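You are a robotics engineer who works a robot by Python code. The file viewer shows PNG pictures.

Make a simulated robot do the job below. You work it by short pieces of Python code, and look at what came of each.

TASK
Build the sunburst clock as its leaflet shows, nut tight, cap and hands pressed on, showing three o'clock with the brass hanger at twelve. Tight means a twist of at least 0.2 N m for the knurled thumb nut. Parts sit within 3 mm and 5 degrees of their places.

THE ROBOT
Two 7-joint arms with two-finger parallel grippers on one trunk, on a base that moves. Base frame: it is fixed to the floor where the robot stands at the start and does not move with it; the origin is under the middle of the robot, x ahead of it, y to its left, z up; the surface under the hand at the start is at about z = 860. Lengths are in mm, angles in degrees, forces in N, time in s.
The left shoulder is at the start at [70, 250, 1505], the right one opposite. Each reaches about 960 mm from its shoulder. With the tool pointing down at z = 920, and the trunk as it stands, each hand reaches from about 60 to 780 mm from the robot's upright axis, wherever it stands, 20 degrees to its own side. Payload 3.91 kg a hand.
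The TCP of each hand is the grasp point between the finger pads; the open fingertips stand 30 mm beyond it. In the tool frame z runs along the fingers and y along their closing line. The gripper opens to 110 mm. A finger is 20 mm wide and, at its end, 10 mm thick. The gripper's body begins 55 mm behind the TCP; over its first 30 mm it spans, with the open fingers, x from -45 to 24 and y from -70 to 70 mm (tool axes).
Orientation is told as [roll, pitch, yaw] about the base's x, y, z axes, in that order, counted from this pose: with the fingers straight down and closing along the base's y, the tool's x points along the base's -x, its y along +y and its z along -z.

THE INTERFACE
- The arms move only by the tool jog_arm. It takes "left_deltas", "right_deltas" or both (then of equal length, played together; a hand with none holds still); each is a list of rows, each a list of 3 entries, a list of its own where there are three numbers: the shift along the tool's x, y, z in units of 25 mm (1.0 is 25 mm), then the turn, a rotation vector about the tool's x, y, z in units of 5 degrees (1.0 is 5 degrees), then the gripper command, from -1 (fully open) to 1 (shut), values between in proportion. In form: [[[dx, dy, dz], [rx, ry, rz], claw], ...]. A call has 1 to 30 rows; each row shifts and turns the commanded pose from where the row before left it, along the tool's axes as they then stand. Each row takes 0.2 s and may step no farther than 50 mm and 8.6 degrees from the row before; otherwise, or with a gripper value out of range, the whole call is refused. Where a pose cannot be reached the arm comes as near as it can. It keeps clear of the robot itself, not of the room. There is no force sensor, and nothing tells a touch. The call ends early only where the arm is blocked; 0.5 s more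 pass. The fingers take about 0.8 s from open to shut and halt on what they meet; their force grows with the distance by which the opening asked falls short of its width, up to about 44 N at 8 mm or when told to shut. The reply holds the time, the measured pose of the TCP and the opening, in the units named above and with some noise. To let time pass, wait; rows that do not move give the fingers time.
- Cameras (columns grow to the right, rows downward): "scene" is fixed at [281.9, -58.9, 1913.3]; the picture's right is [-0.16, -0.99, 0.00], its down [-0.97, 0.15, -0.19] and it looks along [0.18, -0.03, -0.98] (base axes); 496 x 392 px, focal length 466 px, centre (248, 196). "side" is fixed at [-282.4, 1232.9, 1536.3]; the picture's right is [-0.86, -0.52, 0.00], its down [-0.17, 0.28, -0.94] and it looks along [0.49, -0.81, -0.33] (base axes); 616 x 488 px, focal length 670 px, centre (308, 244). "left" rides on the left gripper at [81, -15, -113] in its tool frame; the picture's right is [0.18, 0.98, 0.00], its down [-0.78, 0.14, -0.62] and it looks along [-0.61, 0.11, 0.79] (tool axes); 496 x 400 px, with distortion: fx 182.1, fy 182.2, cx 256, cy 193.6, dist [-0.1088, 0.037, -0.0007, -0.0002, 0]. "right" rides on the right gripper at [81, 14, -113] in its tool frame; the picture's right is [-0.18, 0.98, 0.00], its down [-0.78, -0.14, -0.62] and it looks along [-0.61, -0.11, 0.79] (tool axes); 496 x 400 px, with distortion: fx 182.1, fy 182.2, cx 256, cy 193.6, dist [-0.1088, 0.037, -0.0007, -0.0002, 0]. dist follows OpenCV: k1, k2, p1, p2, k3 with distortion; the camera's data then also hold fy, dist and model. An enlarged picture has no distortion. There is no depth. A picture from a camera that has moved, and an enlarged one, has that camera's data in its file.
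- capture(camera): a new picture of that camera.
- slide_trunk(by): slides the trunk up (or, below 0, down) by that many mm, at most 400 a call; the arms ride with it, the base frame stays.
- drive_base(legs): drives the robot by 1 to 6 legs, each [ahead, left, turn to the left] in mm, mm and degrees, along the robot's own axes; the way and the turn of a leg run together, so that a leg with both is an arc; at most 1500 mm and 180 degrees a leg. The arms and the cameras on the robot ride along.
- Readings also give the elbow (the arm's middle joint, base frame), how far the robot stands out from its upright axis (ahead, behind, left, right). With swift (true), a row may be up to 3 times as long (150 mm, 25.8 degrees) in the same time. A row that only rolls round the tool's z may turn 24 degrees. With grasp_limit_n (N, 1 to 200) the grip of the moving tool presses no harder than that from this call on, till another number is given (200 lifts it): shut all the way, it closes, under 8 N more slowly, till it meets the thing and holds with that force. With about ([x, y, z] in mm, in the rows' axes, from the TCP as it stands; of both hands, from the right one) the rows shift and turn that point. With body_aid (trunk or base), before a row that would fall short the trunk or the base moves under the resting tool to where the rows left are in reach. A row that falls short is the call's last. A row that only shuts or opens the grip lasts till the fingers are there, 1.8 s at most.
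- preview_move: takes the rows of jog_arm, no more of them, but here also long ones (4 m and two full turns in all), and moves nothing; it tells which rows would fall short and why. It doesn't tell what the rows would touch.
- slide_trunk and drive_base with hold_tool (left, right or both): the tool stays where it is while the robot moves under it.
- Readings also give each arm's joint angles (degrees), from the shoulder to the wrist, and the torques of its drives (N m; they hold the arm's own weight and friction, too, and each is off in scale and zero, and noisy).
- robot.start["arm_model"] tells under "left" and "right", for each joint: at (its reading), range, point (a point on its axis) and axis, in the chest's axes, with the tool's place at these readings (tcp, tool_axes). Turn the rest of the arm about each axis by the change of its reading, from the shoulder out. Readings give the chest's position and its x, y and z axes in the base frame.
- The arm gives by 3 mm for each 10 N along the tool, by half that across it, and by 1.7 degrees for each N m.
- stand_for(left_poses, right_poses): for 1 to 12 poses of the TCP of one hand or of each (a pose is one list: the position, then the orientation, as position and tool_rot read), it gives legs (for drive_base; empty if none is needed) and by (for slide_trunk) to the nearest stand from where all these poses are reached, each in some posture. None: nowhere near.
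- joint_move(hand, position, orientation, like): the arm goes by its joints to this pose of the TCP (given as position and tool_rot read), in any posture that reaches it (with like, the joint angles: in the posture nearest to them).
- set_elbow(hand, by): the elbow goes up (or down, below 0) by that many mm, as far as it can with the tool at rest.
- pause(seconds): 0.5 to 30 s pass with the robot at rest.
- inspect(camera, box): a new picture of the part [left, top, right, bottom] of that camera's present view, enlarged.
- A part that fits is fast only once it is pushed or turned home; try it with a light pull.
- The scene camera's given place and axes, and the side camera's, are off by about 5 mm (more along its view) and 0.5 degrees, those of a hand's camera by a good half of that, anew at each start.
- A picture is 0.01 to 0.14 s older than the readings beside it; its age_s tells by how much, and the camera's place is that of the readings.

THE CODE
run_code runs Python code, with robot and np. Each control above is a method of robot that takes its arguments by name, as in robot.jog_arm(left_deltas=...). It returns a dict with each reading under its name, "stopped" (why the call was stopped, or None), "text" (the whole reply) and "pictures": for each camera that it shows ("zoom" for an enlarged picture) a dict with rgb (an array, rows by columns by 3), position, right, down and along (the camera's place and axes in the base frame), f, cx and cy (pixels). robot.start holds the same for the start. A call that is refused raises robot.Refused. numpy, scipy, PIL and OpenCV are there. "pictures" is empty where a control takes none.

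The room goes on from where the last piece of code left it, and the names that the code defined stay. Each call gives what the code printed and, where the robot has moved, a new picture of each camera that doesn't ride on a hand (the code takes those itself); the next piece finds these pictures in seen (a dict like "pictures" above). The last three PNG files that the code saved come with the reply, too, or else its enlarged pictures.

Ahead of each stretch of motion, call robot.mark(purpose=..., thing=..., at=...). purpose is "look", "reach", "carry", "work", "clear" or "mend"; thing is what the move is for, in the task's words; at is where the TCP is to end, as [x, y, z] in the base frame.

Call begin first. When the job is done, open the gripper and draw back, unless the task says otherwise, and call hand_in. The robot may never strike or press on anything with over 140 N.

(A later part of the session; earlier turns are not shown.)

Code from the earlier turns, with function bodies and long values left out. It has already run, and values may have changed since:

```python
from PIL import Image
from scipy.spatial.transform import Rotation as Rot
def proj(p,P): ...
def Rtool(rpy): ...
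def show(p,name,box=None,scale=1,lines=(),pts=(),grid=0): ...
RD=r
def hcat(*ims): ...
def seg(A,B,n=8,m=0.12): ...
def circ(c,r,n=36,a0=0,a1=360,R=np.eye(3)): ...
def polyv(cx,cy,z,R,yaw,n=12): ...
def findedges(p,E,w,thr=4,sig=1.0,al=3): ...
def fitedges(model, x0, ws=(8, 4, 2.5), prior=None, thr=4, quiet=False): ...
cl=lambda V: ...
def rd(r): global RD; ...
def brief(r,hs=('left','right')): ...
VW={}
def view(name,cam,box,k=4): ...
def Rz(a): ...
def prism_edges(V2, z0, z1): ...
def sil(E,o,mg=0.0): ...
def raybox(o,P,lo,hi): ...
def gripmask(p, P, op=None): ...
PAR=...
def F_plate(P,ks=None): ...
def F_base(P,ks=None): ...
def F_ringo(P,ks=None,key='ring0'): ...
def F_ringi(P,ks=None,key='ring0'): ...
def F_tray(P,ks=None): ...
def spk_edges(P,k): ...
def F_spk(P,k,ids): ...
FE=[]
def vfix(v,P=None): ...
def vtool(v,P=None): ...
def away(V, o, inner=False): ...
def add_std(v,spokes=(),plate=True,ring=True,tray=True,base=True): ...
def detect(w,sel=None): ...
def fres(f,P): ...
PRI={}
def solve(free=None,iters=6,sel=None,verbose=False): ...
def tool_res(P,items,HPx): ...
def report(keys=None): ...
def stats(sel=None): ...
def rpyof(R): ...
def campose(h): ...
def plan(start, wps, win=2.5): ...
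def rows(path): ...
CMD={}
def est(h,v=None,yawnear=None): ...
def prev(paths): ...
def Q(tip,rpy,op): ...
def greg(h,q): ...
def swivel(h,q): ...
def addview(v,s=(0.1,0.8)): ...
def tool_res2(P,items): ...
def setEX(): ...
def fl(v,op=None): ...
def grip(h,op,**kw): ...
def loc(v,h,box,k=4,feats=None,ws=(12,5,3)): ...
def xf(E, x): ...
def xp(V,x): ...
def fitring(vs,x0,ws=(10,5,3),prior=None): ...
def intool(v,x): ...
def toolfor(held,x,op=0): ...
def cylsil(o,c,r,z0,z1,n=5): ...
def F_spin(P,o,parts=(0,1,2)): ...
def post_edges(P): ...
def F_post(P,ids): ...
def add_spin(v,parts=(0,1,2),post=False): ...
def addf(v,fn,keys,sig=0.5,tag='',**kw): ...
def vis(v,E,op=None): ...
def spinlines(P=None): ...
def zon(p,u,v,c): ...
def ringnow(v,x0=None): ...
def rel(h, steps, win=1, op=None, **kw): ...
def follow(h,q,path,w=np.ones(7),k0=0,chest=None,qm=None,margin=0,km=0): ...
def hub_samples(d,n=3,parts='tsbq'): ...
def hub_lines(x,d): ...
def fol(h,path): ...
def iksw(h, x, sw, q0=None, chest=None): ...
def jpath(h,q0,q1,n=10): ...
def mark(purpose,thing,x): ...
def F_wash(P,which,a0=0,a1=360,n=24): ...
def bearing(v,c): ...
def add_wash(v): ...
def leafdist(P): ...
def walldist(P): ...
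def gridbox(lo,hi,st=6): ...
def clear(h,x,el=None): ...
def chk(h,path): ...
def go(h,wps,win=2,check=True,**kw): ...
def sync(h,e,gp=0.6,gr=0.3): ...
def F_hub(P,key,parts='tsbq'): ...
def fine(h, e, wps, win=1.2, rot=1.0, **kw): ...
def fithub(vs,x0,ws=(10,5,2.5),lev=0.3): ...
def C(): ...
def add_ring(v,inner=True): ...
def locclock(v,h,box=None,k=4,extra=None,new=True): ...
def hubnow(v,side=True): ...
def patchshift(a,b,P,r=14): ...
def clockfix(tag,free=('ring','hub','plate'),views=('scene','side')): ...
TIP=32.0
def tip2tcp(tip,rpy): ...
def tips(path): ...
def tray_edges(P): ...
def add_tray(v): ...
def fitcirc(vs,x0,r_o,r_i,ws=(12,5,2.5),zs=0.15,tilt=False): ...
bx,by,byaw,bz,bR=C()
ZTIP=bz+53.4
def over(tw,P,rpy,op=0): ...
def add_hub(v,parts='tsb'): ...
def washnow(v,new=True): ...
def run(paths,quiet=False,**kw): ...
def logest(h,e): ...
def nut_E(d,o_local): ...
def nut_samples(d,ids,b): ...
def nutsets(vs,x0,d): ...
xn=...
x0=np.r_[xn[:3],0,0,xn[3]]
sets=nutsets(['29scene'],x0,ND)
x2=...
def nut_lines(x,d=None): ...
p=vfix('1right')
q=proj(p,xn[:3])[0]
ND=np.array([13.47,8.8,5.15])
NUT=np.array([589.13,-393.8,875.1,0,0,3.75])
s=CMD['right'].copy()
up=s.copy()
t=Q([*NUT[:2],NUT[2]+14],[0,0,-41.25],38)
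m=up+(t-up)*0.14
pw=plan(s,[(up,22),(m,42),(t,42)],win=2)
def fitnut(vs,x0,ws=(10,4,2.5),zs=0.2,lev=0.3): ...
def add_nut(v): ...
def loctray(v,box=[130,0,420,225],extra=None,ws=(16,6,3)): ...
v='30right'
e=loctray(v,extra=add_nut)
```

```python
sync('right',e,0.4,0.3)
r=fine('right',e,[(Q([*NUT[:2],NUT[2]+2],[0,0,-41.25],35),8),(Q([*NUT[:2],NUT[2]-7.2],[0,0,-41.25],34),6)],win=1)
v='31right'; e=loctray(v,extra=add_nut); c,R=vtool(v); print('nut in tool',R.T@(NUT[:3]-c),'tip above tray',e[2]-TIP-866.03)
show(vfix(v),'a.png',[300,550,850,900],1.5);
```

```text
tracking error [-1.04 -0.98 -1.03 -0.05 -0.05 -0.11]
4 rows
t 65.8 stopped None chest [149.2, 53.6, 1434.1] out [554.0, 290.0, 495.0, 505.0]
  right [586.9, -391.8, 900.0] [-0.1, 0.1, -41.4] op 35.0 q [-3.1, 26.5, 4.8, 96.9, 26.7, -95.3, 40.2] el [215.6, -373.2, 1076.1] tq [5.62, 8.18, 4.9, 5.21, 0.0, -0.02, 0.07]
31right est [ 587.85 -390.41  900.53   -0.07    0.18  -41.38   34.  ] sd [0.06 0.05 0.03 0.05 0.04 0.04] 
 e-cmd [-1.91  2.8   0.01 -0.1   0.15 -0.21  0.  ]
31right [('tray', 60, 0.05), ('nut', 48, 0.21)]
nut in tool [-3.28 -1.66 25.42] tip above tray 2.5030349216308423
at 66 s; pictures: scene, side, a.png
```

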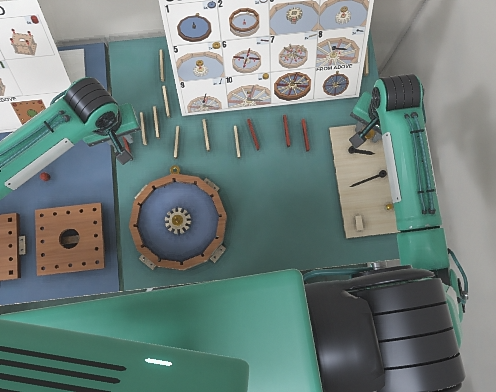

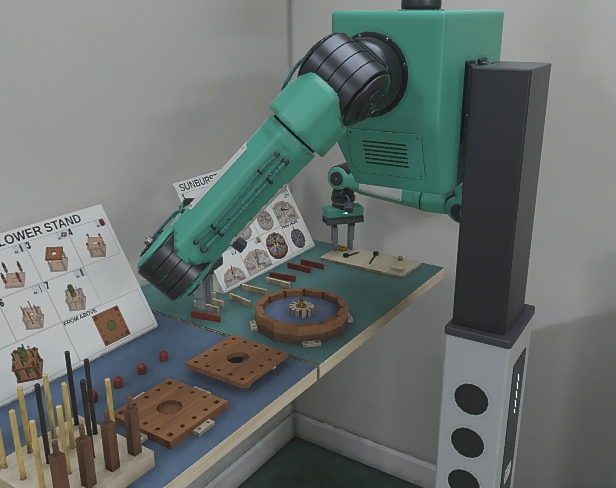

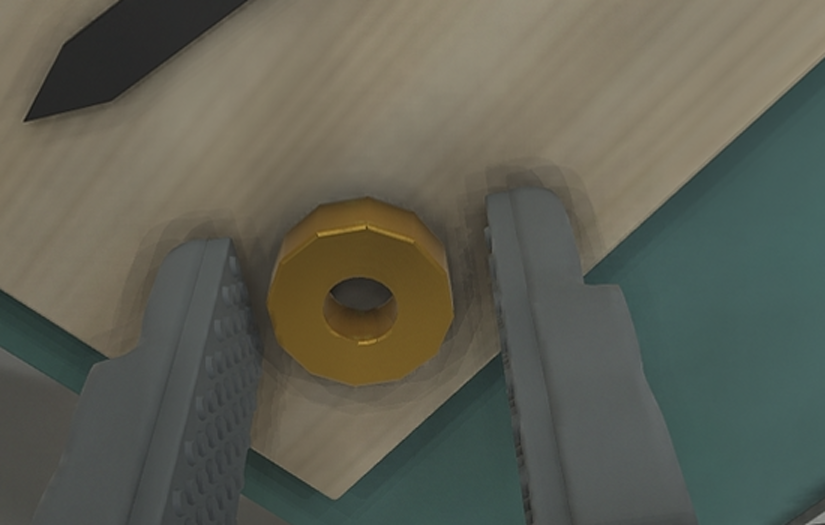

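```python
r=rel('right',[([NUT[0]-e[0],NUT[1]-e[1],-0.7,0,0,0.12],3)],win=0.5,quiet=True)
r=grip('right',0); brief(r,['right'])
v='32right'; e=loctray(v); c,R=vtool(v)
xn=fitnut([v],NUT,zs=0.3); held=intool(v,xn); print(xn,held[0],rpyof(held[1].T))
show(vfix(v),'a.png',[300,550,850,900],1.5,nut_lines(xn));
for yw in(100,130,160):
    tgt=over(held[0],[bx,by,ZTIP+9+8],[0,0,yw]); s=CMD['right'].copy(); up=s.copy(); up[2]+=25; ov=tgt.copy(); ov[2]+=5
    pw=plan(s,[(up,16),(ov,40,8.3),(tgt,6)],win=2); print(yw,len(pw)); o=chk('right',pw)
```

```text
t 67.2 stopped None chest [149.3, 53.6, 1434.1] out [554.0, 290.0, 495.0, 510.0]
  right [588.0, -397.0, 900.6] [-0.1, 0.1, -41.4] op 24.3 q [-2.9, 26.7, 5.1, 96.3, 27.0, -95.2, 39.7] el [215.0, -375.6, 1078.7] tq [5.56, 8.69, 5.23, 5.15, 0.04, 0.03, 0.06]
32right est [ 588.96 -394.85  900.17   -0.08    0.22  -41.39    0.  ] sd [0.07 0.06 0.03 0.09 0.06 0.07] 
 e-cmd [-2.08  1.75  0.35 -0.11  0.19 -0.34  0.  ]
32right [('tray', 57, 0.03)]
n [34] of [35] mad px 0.22
[ 588.14 -394.13  876.32   -1.      0.21   13.92] [ 1.    0.03 23.85] [  0.67   0.92 -55.31]
100 23
right elbow y [-378. -380. -384. -388. -392. -396. -400. -403. -405. -405. -404. -400. -394. -387. -377. -364. -350. -334. -315. -300. -294. -296.] 
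  end q [  28.   17.  -77.  118.   32. -105.  -15.] swivel -40.0 q min [  -6.   17.  -77.   97.   27. -107.  -16.] max [ 28.  33.   5. 123.  32. -96.  40.]
  clear {'fing': 76, 'body': 61, 'flange': 108, 'cam': 153, 'wrist': 118, 'arm': 104} lowest tip 867.8
130 26
right elbow y [-378. -381. -385. -391. -396. -402. -407. -412. -415. -418. -419. -418. -416. -412. -407. -400. -391. -380. -368. -354. -339. -322. -306. -301. -302.] 
  end q [  32.   18.  -81.  118.   35. -102.  -41.] swivel -45.0 q min [  -5.   18.  -81.   97.   27. -104.  -42.] max [ 32.  35.   5. 123.  35. -96.  40.]
  clear {'fing': 76, 'body': 61, 'flange': 108, 'cam': 153, 'wrist': 118, 'arm': 91} lowest tip 867.8
160 30
right elbow y [-378. -381. -386. -392. -399. -405. -411. -417. -421. -425. -428. -429. -430. -429. -427. -424. -419. -414. -407. -399. -389. -379. -367. -354. -339. -323.
 -310. -304. -305.] 
  end q [  36.   19.  -85.  118.   38. -100.  -68.] swivel -50.0 q min [  -5.   19.  -85.   97.   27. -102.  -69.] max [ 36.  37.   5. 123.  38. -96.  40.]
  clear {'fing': 76, 'body': 61, 'flange': 108, 'cam': 153, 'wrist': 118, 'arm': 80} lowest tip 867.8
at 67 s; pictures: scene, side, a.png
```

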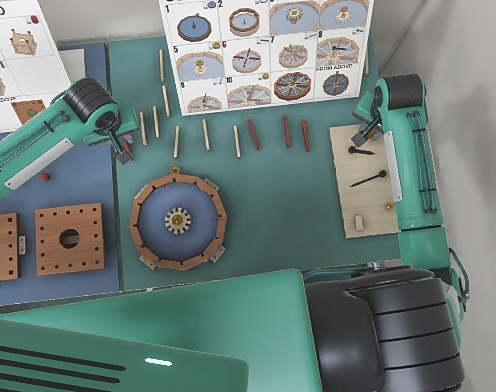

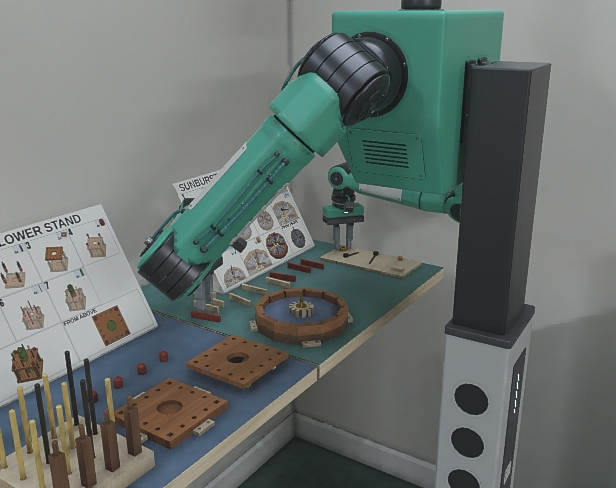

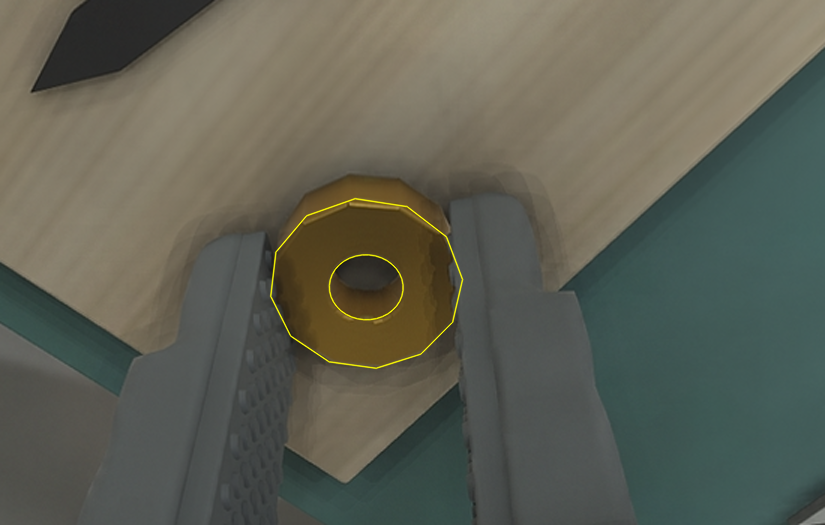

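```python
view('32s','side',[325,225,365,265],6)
for y0 in(14,18.6,22):
    x0=NUT.copy(); x0[5]=y0; xn=fitnut([v],x0,ws=(5,3,2),zs=1,lev=1); held=intool(v,xn); print(xn,held[0],rpyof(held[1].T))
p=vfix('32s'); q=proj(p,xn[:3])[0]; b=show(p,None,[q[0]-70,q[1]-60,q[0]+70,q[1]+50],6,nut_lines(xn))
pz=view('32z','right',[215,140,275,200],6); VW['32z']['rd']=RD; PAR['d32z']=PAR['d32right'].copy(); p=vfix('32z'); q=proj(p,xn[:3])[0]; a=show(p,None,[q[0]-130,q[1]-140,q[0]+130,q[1]+120],3,nut_lines(xn)); Image.fromarray(hcat(a,b)).save('a.png')
```

```text
n [33] of [34] mad px 0.1
[ 588.61 -394.76  874.92   -1.53    0.18   18.08] [ 0.23 -0.13 25.25] [  0.85   1.45 -59.46]
n [33] of [35] mad px 0.12
[ 588.6  -394.78  874.89   -1.52    0.08   18.07] [ 0.21 -0.15 25.28] [  0.77   1.49 -59.45]
n [32] of [33] mad px 0.1
[ 588.6  -394.83  874.81   -1.6     0.16   17.56] [ 0.18 -0.19 25.36] [  0.88   1.51 -58.94]
at 67 s; pictures: a.png
```

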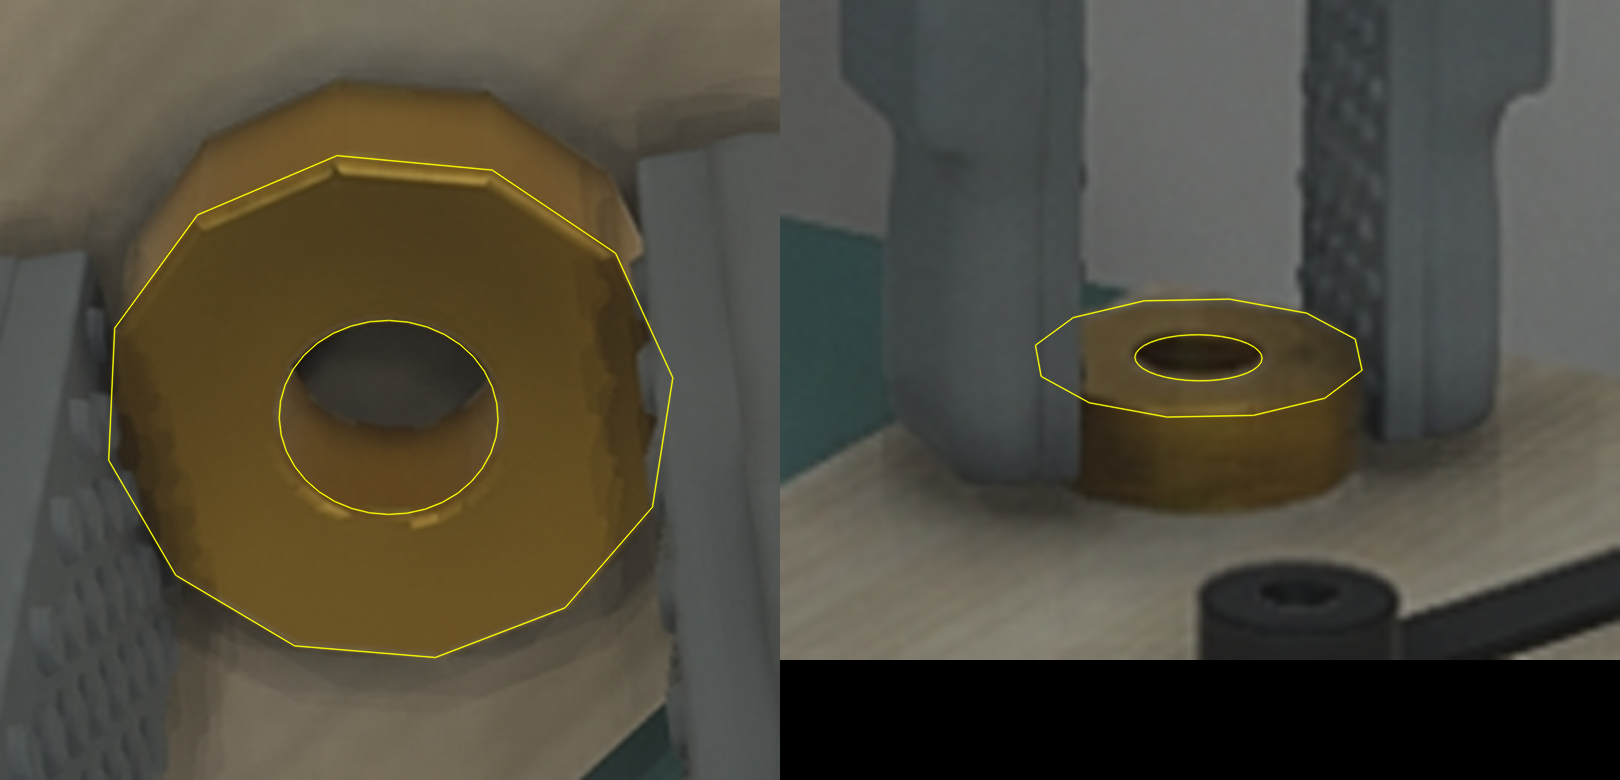

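```python
held=(np.array([0.22,-0.14,25.27]),Rtool([0,0,0]).T@Rz(59.5)); tn=held[0]
tgt=over(tn,[bx,by,ZTIP+9+6],[0,0,130]); s=CMD['right'].copy(); up=s.copy(); up[2]+=25; ov=tgt.copy(); ov[2]+=7
mark('carry','knurled thumb nut',[bx,by,940])
r=go('right',[(up,16),(ov,40,8.3),(tgt,6)],win=2)
def nutnow(v,new=True,show_=True):
    e=locclock(v,'right',new=new,extra=lambda v:add_hub(v,'ts')); logest('right',e)
    c,R=vtool(v); x0=np.r_[c+R@held[0],Rot.from_matrix(R@held[1]).as_euler('xyz',degrees=True)]
    xn=fitnut([v],x0,ws=(5,3,2),zs=0.5,lev=0.5); h_=intool(v,xn); print('nut',xn,'in tool',h_[0],rpyof(h_[1].T),'off axis',xn[:2]-C()[:2],'e-cmd',e-CMD['right'])
    p=vfix(v); q=proj(p,xn[:3])[0]; a=show(p,None,[q[0]-120,q[1]-110,q[0]+120,q[1]+110],3.5,[cl(circ(np.r_[C()[:2],ZTIP],1.65,20)[:,:3])]+nut_lines(xn))
    b=view(v+'s','side',[275,270,335,325],6); p=vfix(v+'s'); q=proj(p,xn[:3])[0]; b=show(p,None,[q[0]-75,q[1]-85,q[0]+75,q[1]+85],4.5,nut_lines(xn)[1:]); Image.fromarray(hcat(a,b)).save('a.png')
    return e,xn,h_
e,xn,h_=nutnow('33right'); Image.fromarray(VW['33right']['rgb']).save('b.png')
```

```text
right elbow y [-378. -381. -385. -390. -396. -401. -407. -411. -415. -418. -419. -419. -417. -414. -410. -403. -396. -386. -375. -363. -348. -333. -315. -304. -302. -303.] 
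  end q [  33.   18.  -82.  118.   36. -102.  -41.] swivel -46.0 q min [  -5.   18.  -82.   97.   27. -104.  -42.] max [ 33.  35.   5. 123.  36. -96.  40.]
  clear {'fing': 76, 'body': 61, 'flange': 108, 'cam': 153, 'wrist': 118, 'arm': 91} lowest tip 867.8
26 rows
t 73.3 stopped None chest [149.3, 55.4, 1433.9] out [554.0, 290.0, 497.0, 415.0]
  right [447.4, 63.0, 978.4] [0.4, 0.0, 129.8] op 24.3 q [23.5, 16.2, -72.8, 117.2, 28.5, -107.1, -49.5] el [375.1, -288.0, 1078.9] tq [6.81, -5.01, 4.91, 5.22, 0.02, 0.1, 0.04]
33right est [450.26  62.31 977.85   0.35  -0.1  129.83   0.  ] sd [0.05 0.04 0.04 0.07 0.08 0.03]
33right [('ringo', 74, 0.18), ('hub', 88, 0.32)]
n [35] of [35] mad px 0.36
nut [ 450.02   62.41  951.66    0.95   -0.89 -169.47] in tool [-0.18 -0.05 26.19] [ -0.89  -0.49 -60.7 ] off axis [0.81 0.01] e-cmd [ 1.3  -0.18 -0.94  0.35 -0.1  -0.17  0.  ]
at 73 s; pictures: scene, side, a.png, b.png
```

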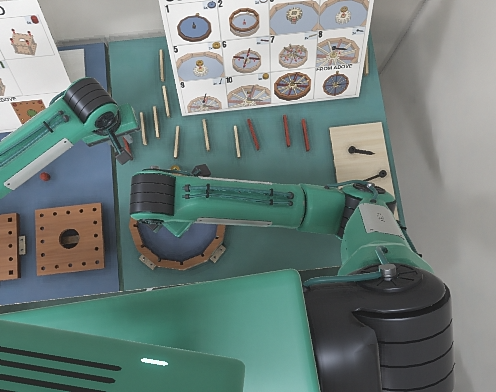

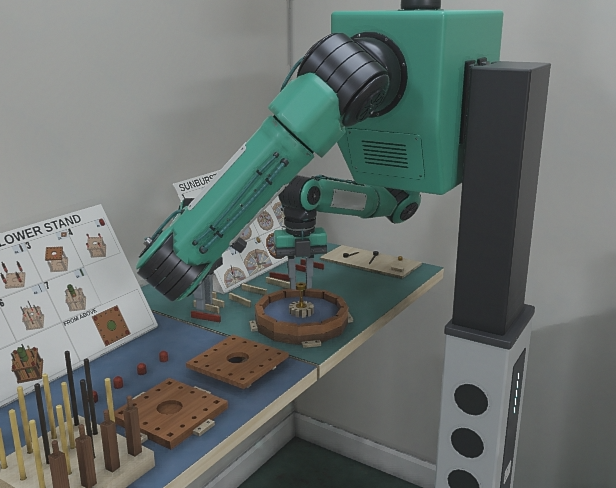

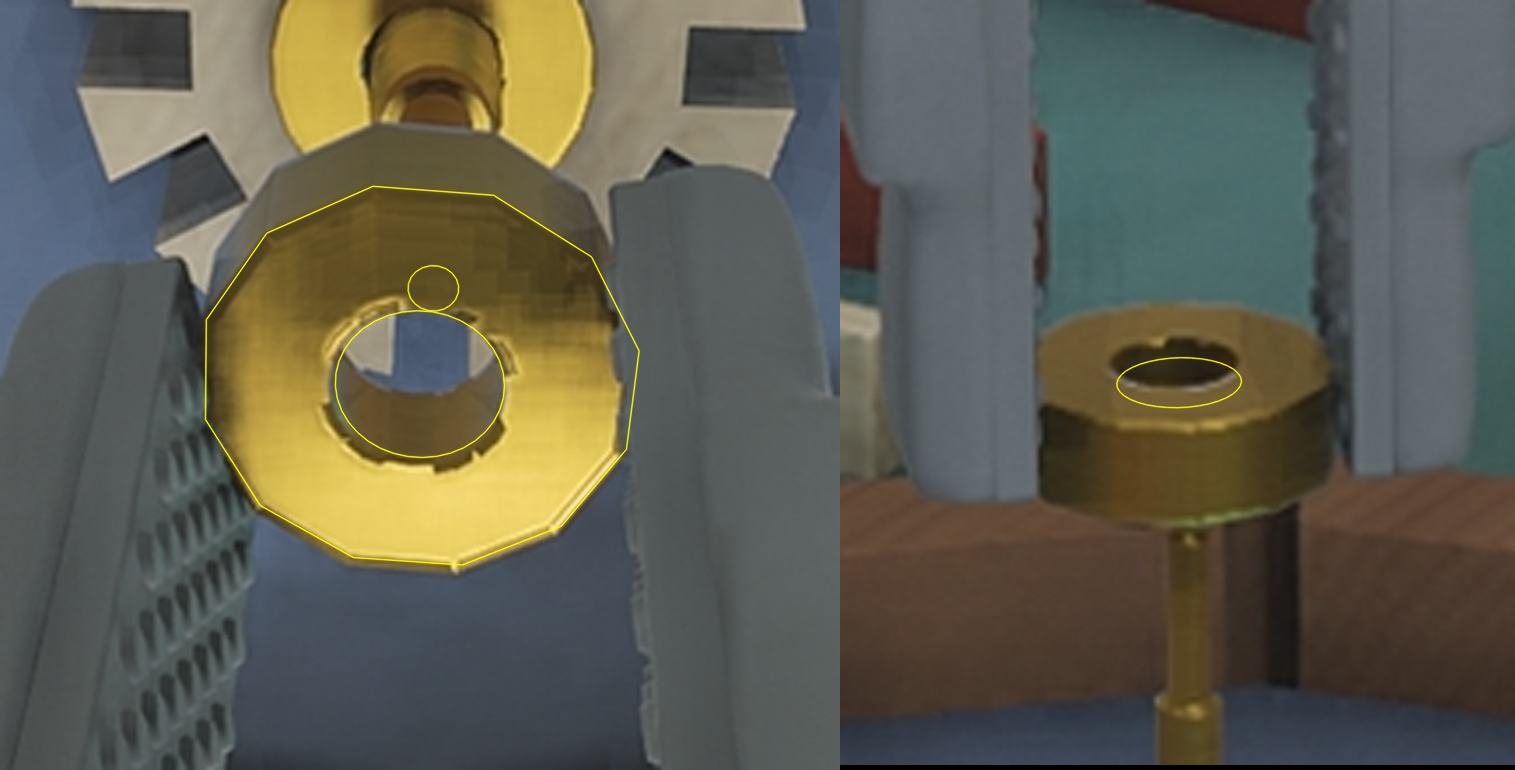

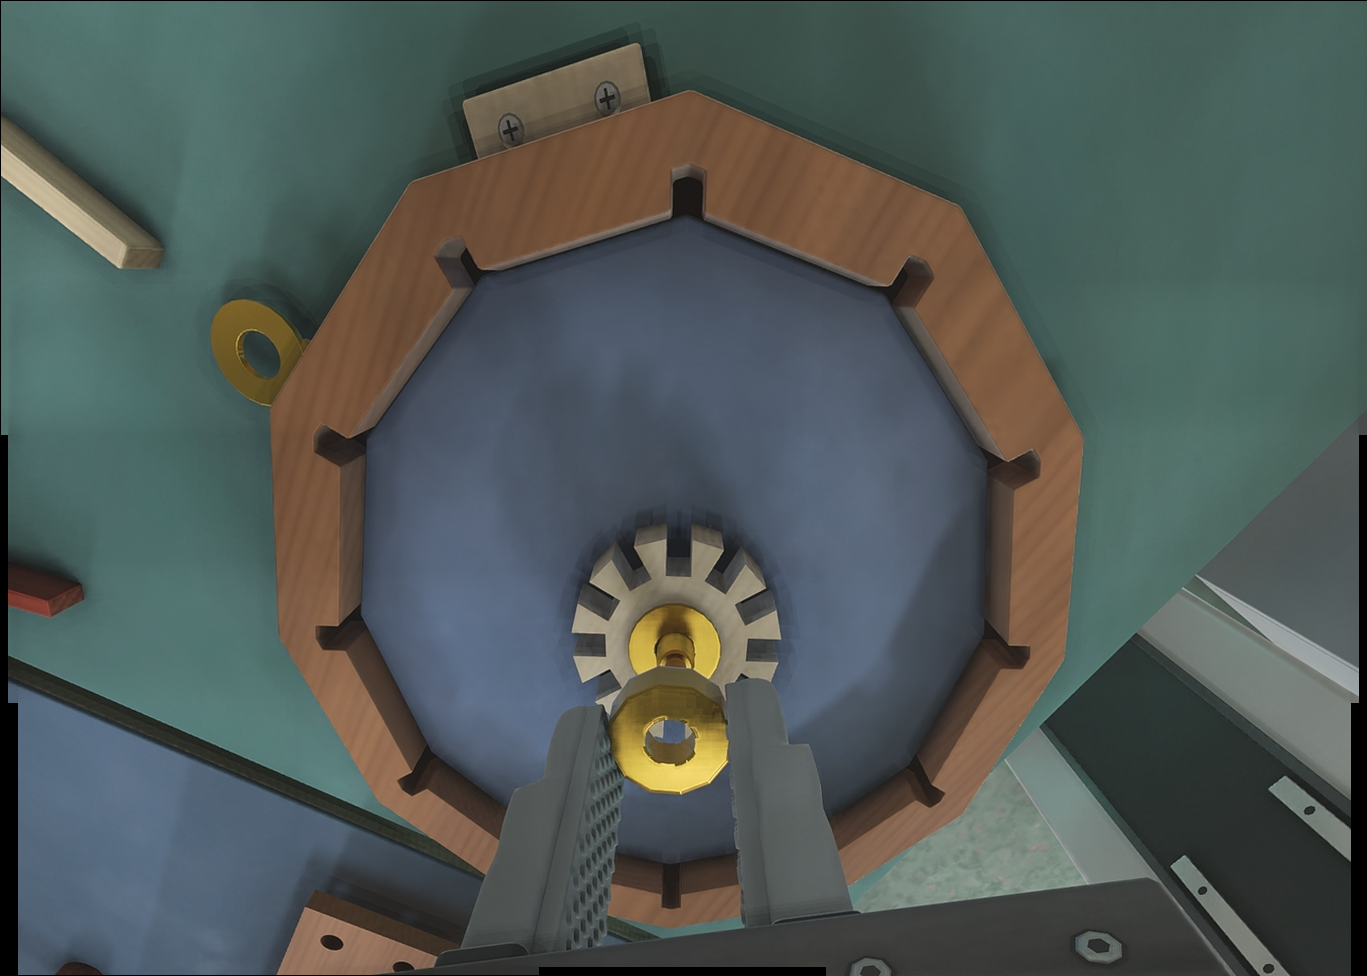

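```python
def heldpos(v): c,R=vtool(v); return c+R@held[0]
pn=heldpos('33right'); print(pn-[bx,by,0])
r=rel('right',[([bx-pn[0],by-pn[1],-5,-0.15,0.05,0],5),([bx-pn[0],by-pn[1],915.8+9-pn[2],-0.15,0.05,0],7)],win=1)
e,xn,h_=nutnow('34right'); print('held',heldpos('34right')-[bx,by,0])
```

```text
[  1.15  -0.24 952.58]
6 rows
t 74.8 stopped None chest [149.3, 55.4, 1433.9] out [554.0, 290.0, 497.0, 419.0]
  right [448.6, 62.9, 951.4] [-0.3, 0.2, 129.9] op 24.3 q [22.5, 17.2, -74.1, 114.5, 26.6, -102.7, -50.5] el [367.9, -296.5, 1078.2] tq [6.64, -4.62, 4.73, 5.42, 0.02, 0.08, 0.03]
34right est [448.86  63.52 951.27  -0.19   0.25 130.03   0.  ] sd [0.07 0.07 0.06 0.09 0.09 0.05]
34right [('ringo', 38, 0.58), ('hub', 36, 1.3)]
n [35] of [35] mad px 0.19
nut [ 448.96   63.93  924.64    1.25    0.35 -169.73] in tool [-0.37 -0.25 26.64] [ -0.51  -1.01 -60.24] off axis [-0.25  1.52] e-cmd [ 1.05  0.79  0.26 -0.04  0.2   0.03  0.  ]
held [  0.04   1.   926.  ]
at 75 s; pictures: scene, side, a.png
```

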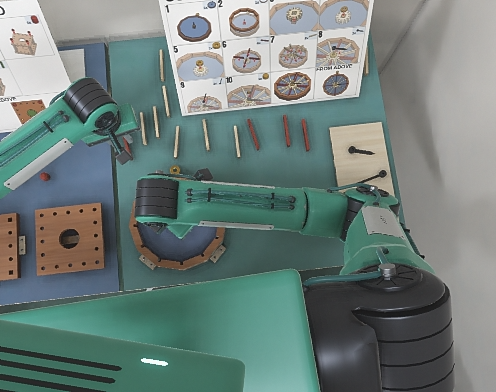

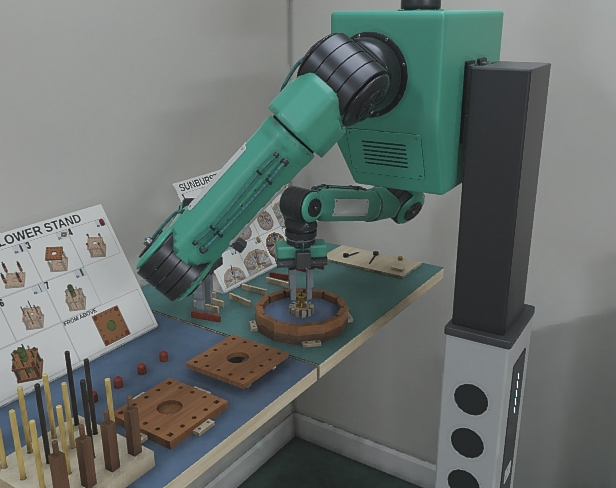

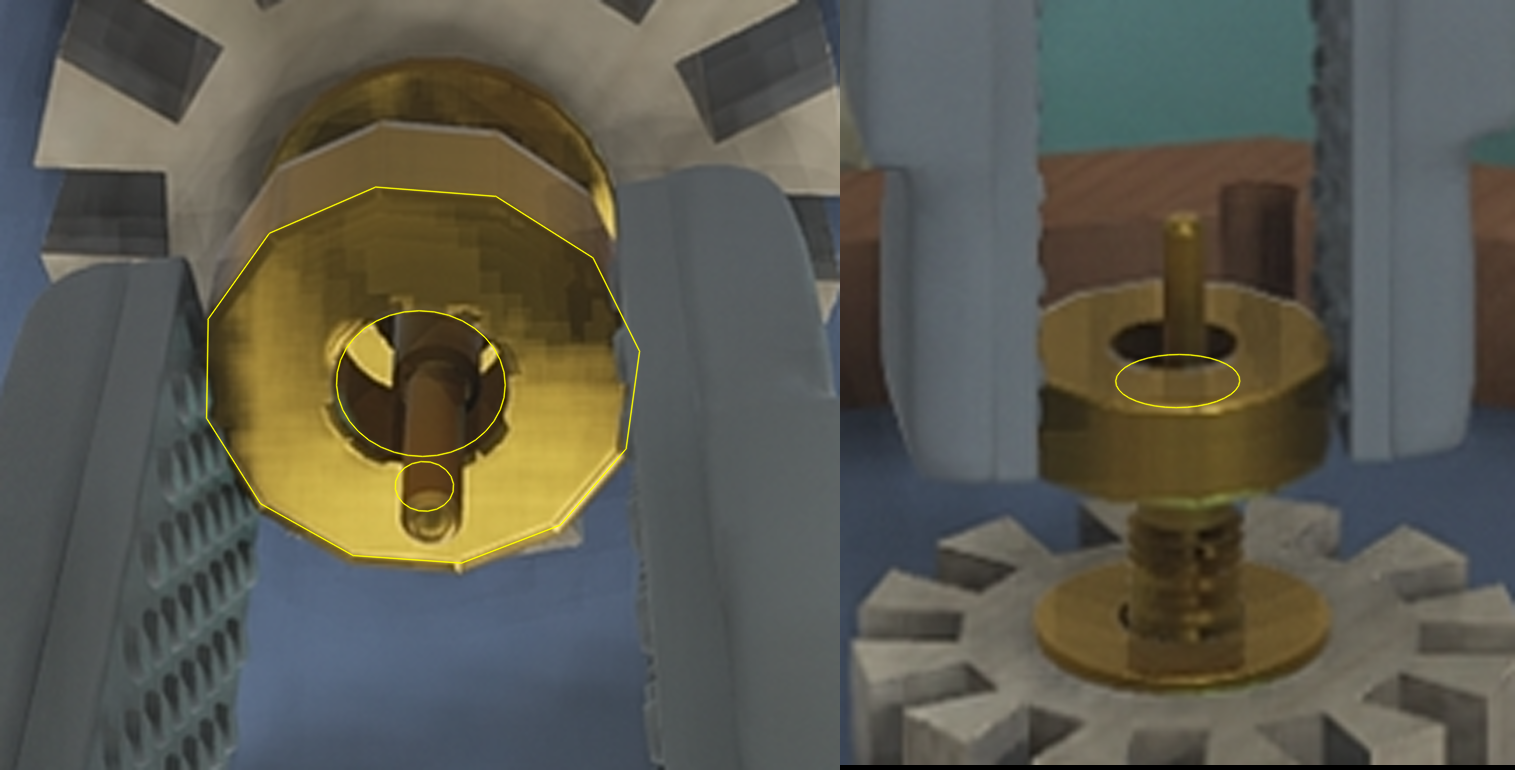

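```python
def redpic(v):
    p=dict(vfix(v)); im=VW[v]['rgb'].astype(np.float32); g_=(im[...,0]-im[...,1])/(im.sum(2)+30)*500+128
    p['rgb']=np.repeat(np.where(im.sum(2)>3,g_.clip(5,255),0)[...,None],3,2); return p
def coarse(v,sel,ws=(30,14,7)):
    p0=redpic(v)['rgb']
    for w in ws:
        for f in FE:
            if f['v']==v and sel(f):
                p=dict(vfix(v),rgb=p0); E=f['fn'](PAR); q,nn,ok=findedges(p,E,w,thr=6,sig=1.5); ok&=~gripmask(VW[v],E[:,:3]); f.update(q=q,nn=nn,ok=ok); s0=f['sig']; f['sig']=w/4; f['s0']=s0
        solve(['d'+v],5,sel=lambda f:f['v']==v and sel(f))
        for f in FE:
            if f['v']==v and sel(f): f['sig']=f['s0']
def locclock(v,h,box=None,k=4,extra=None,new=True):
    if new: view(v,h,box or [100,0,410,225],k)
    FE[:]=[f for f in FE if f['v']!=v]; PAR.pop('d'+v,None)
    addview(v); PRI['d'+v]=(PRI['d'+v][0],np.repeat([0.15,1.5],3)); add_ring(v)
    coarse(v,lambda f:f['tag']=='ringo')
    for w in(4,2.5): detect(w,lambda f:f['v']==v); solve(['d'+v],4)
    if extra:
        extra(v)
        for w in(4,2.5): detect(w,lambda f:f['v']==v); solve(['d'+v],4)
    e=est(h,v); print(v,'est',e,'sd',solve.sd['d'+v]); stats(lambda f:f['v']==v); return e
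def nutnow(v,new=True):
    e=locclock(v,'right',new=new,extra=lambda v:add_hub(v,'ts')); logest('right',e)
    c,R=vtool(v); xn=np.r_[c+R@held[0],Rot.from_matrix(R@held[1]).as_euler('xyz',degrees=True)]
    print('nut (as held)',xn,'off axis',xn[:2]-C()[:2],'e-cmd',e-CMD['right'])
    p=vfix(v); q=proj(p,xn[:3])[0]; a=show(p,None,[q[0]-120,q[1]-110,q[0]+120,q[1]+110],3.5,[cl(circ(np.r_[C()[:2],ZTIP],1.65,20)[:,:3])]+nut_lines(xn))
    b=view(v+'s','side',[275,270,335,325],6); p=vfix(v+'s'); q=proj(p,xn[:3])[0]; b=show(p,None,[q[0]-75,q[1]-85,q[0]+75,q[1]+85],4.5,nut_lines(xn)); Image.fromarray(hcat(a,b)).save('a.png')
    return e,xn
e,xn=nutnow('34right',False)
```

```text
34right est [450.46  61.54 951.31  -0.25  -0.11 129.84   0.  ] sd [0.04 0.04 0.04 0.06 0.06 0.03]
34right [('ringo', 69, 0.19), ('hub', 63, 0.35)]
nut (as held) [ 450.76   61.57  926.04   -0.22    0.16 -170.66] off axis [ 1.55 -0.83] e-cmd [ 2.64 -1.18  0.3  -0.1  -0.16 -0.16  0.  ]
at 75 s; pictures: a.png
```

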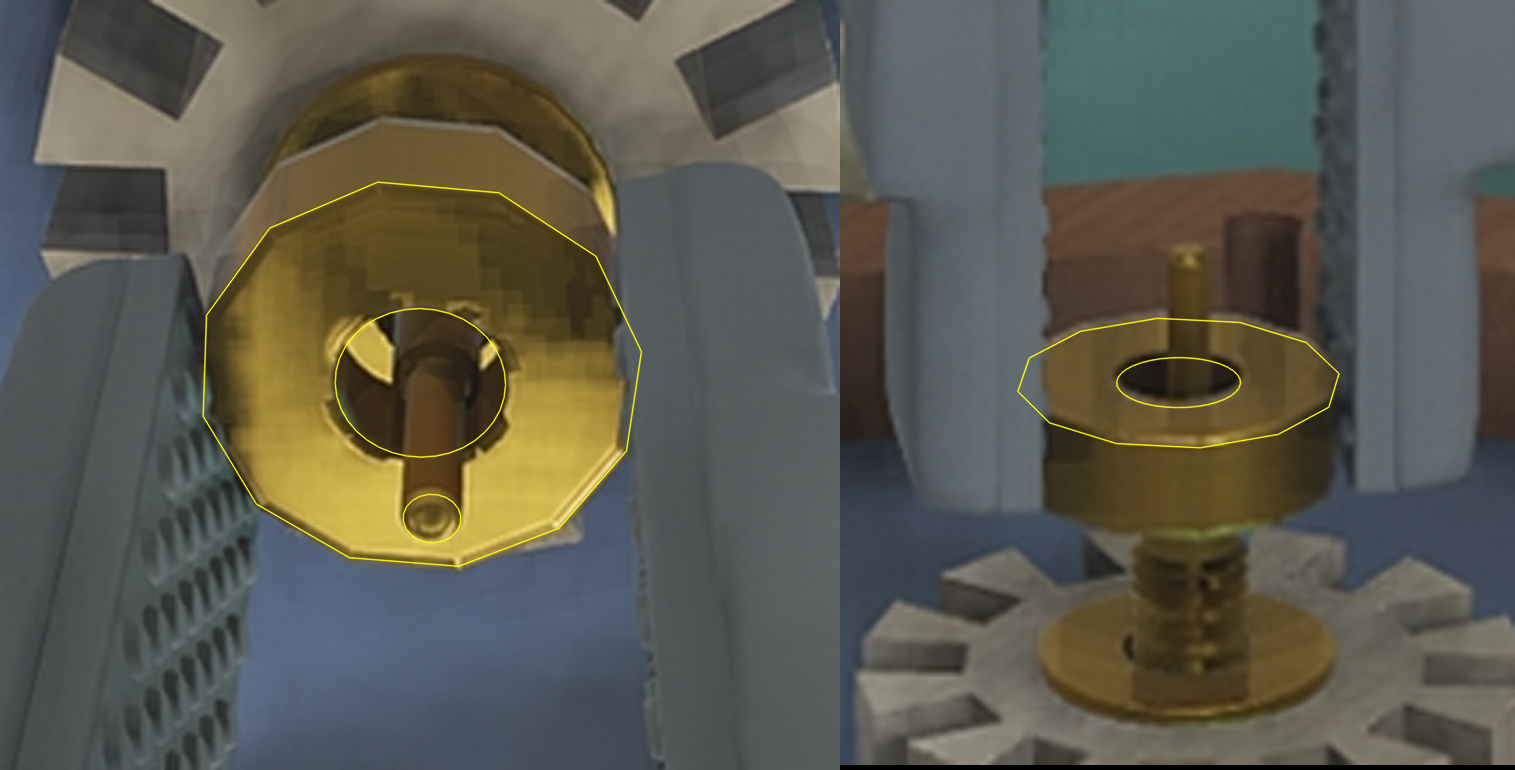

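```python
r=rel('right',[([-1.55,0.83,-1.5,0.15,0.1,0],2),([-1.55,0.83,-5.5,0.15,0.1,0],2.5)],win=0.6)
e,xn=nutnow('35right')
```

```text
4 rows
t 76.0 stopped None chest [149.3, 55.4, 1433.6] out [554.0, 290.0, 497.0, 416.0]
  right [446.4, 63.0, 948.0] [0.2, 0.3, 129.9] op 24.3 q [21.8, 16.8, -73.9, 114.0, 25.9, -103.0, -50.9] el [365.1, -292.5, 1073.7] tq [6.34, -4.19, 4.45, 5.33, -0.01, -0.02, 0.03]
35right est [448.54  62.05 947.41   0.2    0.21 129.83   0.  ] sd [0.04 0.04 0.04 0.06 0.05 0.03]
35right [('ringo', 69, 0.17), ('hub', 63, 0.35)]
nut (as held) [ 448.78   61.84  922.14    0.28   -0.07 -170.67] off axis [-0.43 -0.57] e-cmd [ 2.28 -1.51  1.9   0.2   0.06 -0.17  0.  ]
at 76 s; pictures: scene, side, a.png
```

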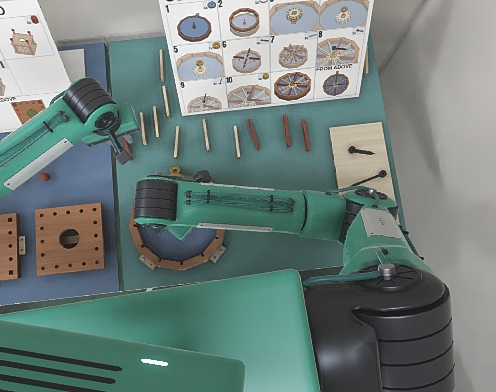

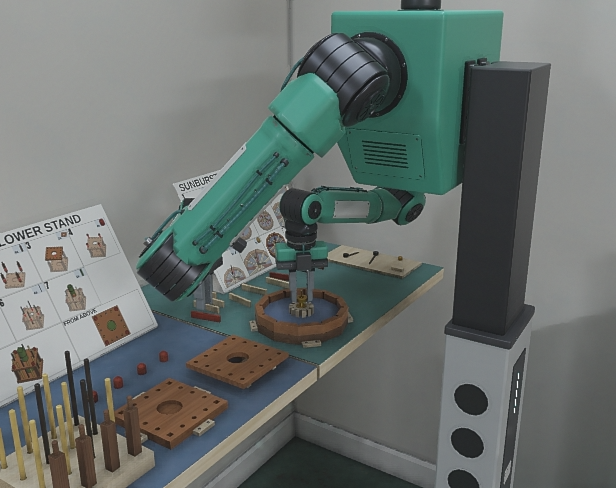

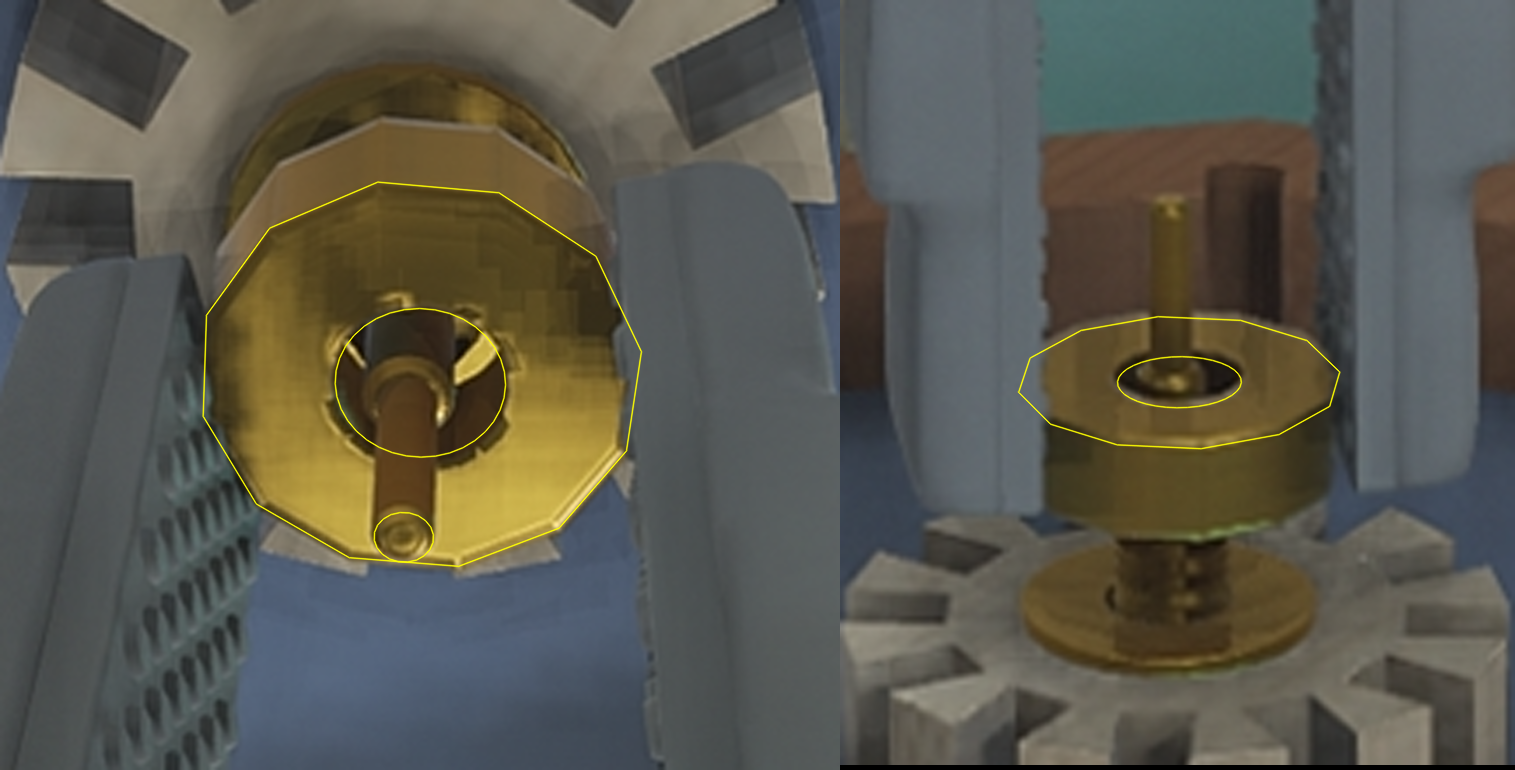

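```python
r=rel('right',[([0.5,0.65,0.3],1.2),([0.5,0.65,-1.5],1.5)],win=0.4)
e,xn=nutnow('36right')
```

```text
3 rows
t 76.8 stopped None chest [149.3, 55.4, 1433.6] out [554.0, 290.0, 497.0, 416.0]
  right [446.7, 64.2, 943.4] [0.2, 0.3, 129.9] op 23.9 q [21.7, 16.8, -74.0, 113.5, 25.7, -102.5, -51.0] el [363.6, -291.9, 1077.2] tq [6.49, -4.46, 4.66, 5.22, 0.06, 0.05, 0.02]
36right est [448.67  62.53 944.23   0.17   0.21 129.83   0.  ] sd [0.04 0.04 0.04 0.05 0.05 0.03]
36right [('ringo', 69, 0.16), ('hub', 65, 0.38)]
nut (as held) [ 448.92   62.33  918.96    0.26   -0.04 -170.67] off axis [-0.29 -0.08] e-cmd [ 1.9  -1.68  0.22  0.17  0.06 -0.17  0.  ]
at 77 s; pictures: scene, side, a.png
```

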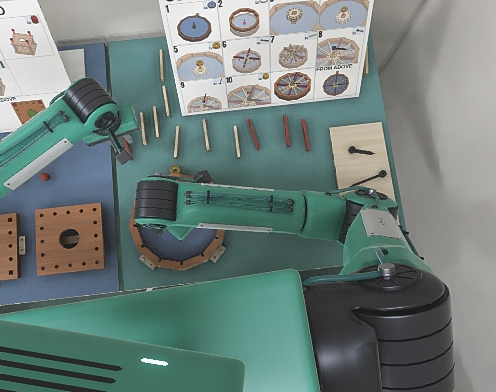

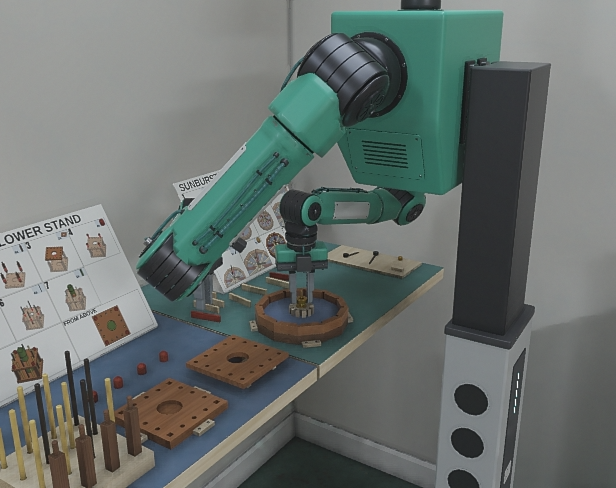

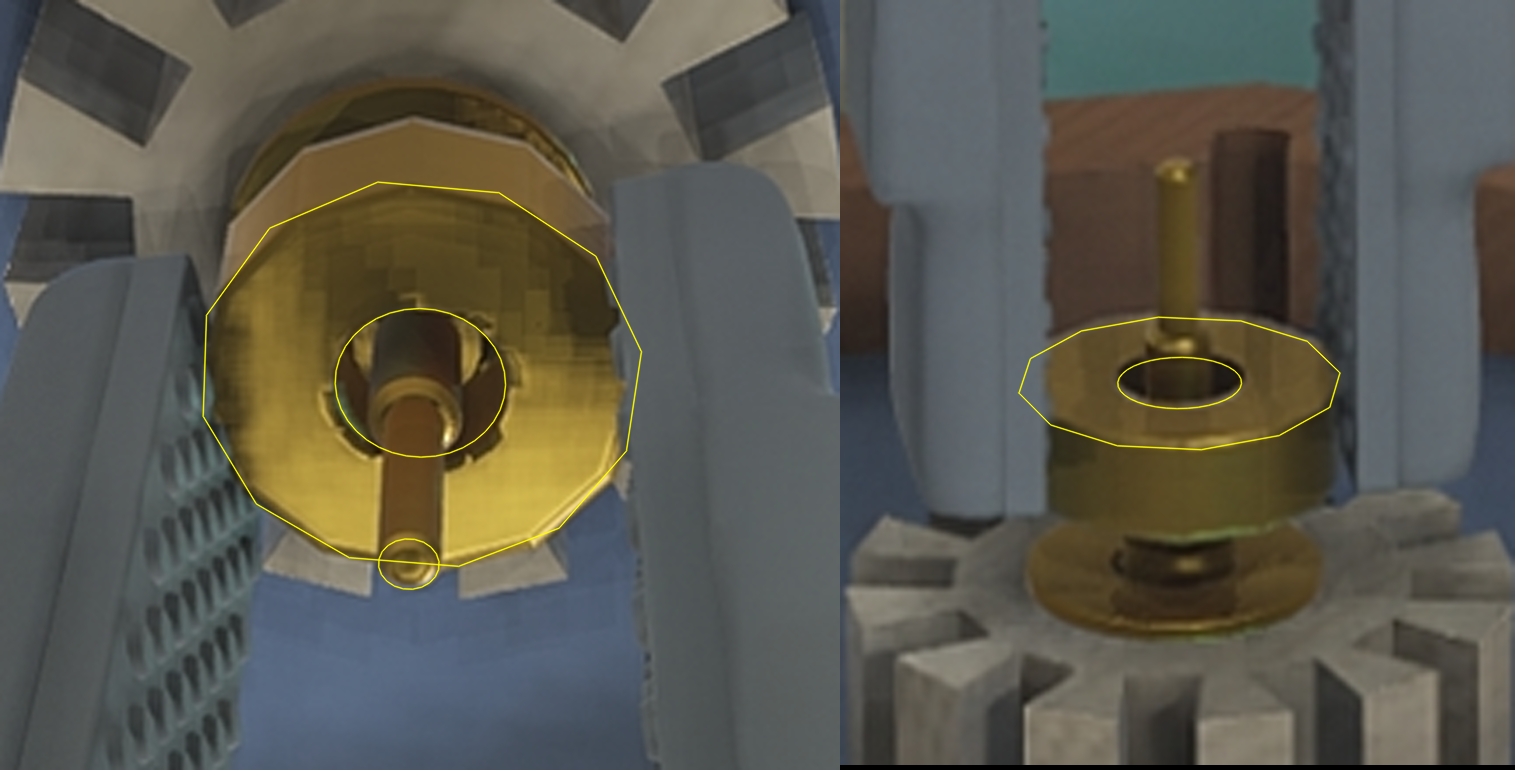

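```python
r=rel('right',[([0.25,0.05,-4],2)],win=0.4)
e,xn=nutnow('37right')
```

```text
3 rows
t 77.5 stopped None chest [149.1, 55.1, 1433.7] out [554.0, 290.0, 497.0, 415.0]
  right [446.2, 66.3, 942.0] [0.1, 0.3, 129.8] op 24.0 q [21.7, 16.7, -74.1, 113.1, 25.5, -102.2, -51.0] el [362.4, -290.8, 1076.4] tq [6.3, -5.41, 3.67, 3.66, -0.02, 0.43, 0.06]
37right est [448.96  62.65 942.4    0.1    0.23 130.     0.  ] sd [0.04 0.04 0.04 0.05 0.05 0.03]
37right [('ringo', 70, 0.14), ('hub', 62, 0.35)]
nut (as held) [ 449.24   62.47  917.13    0.25    0.03 -170.5 ] off axis [0.03 0.06] e-cmd [ 1.94 -1.6   2.39  0.1   0.08  0.    0.  ]
at 78 s; pictures: scene, side, a.png
```

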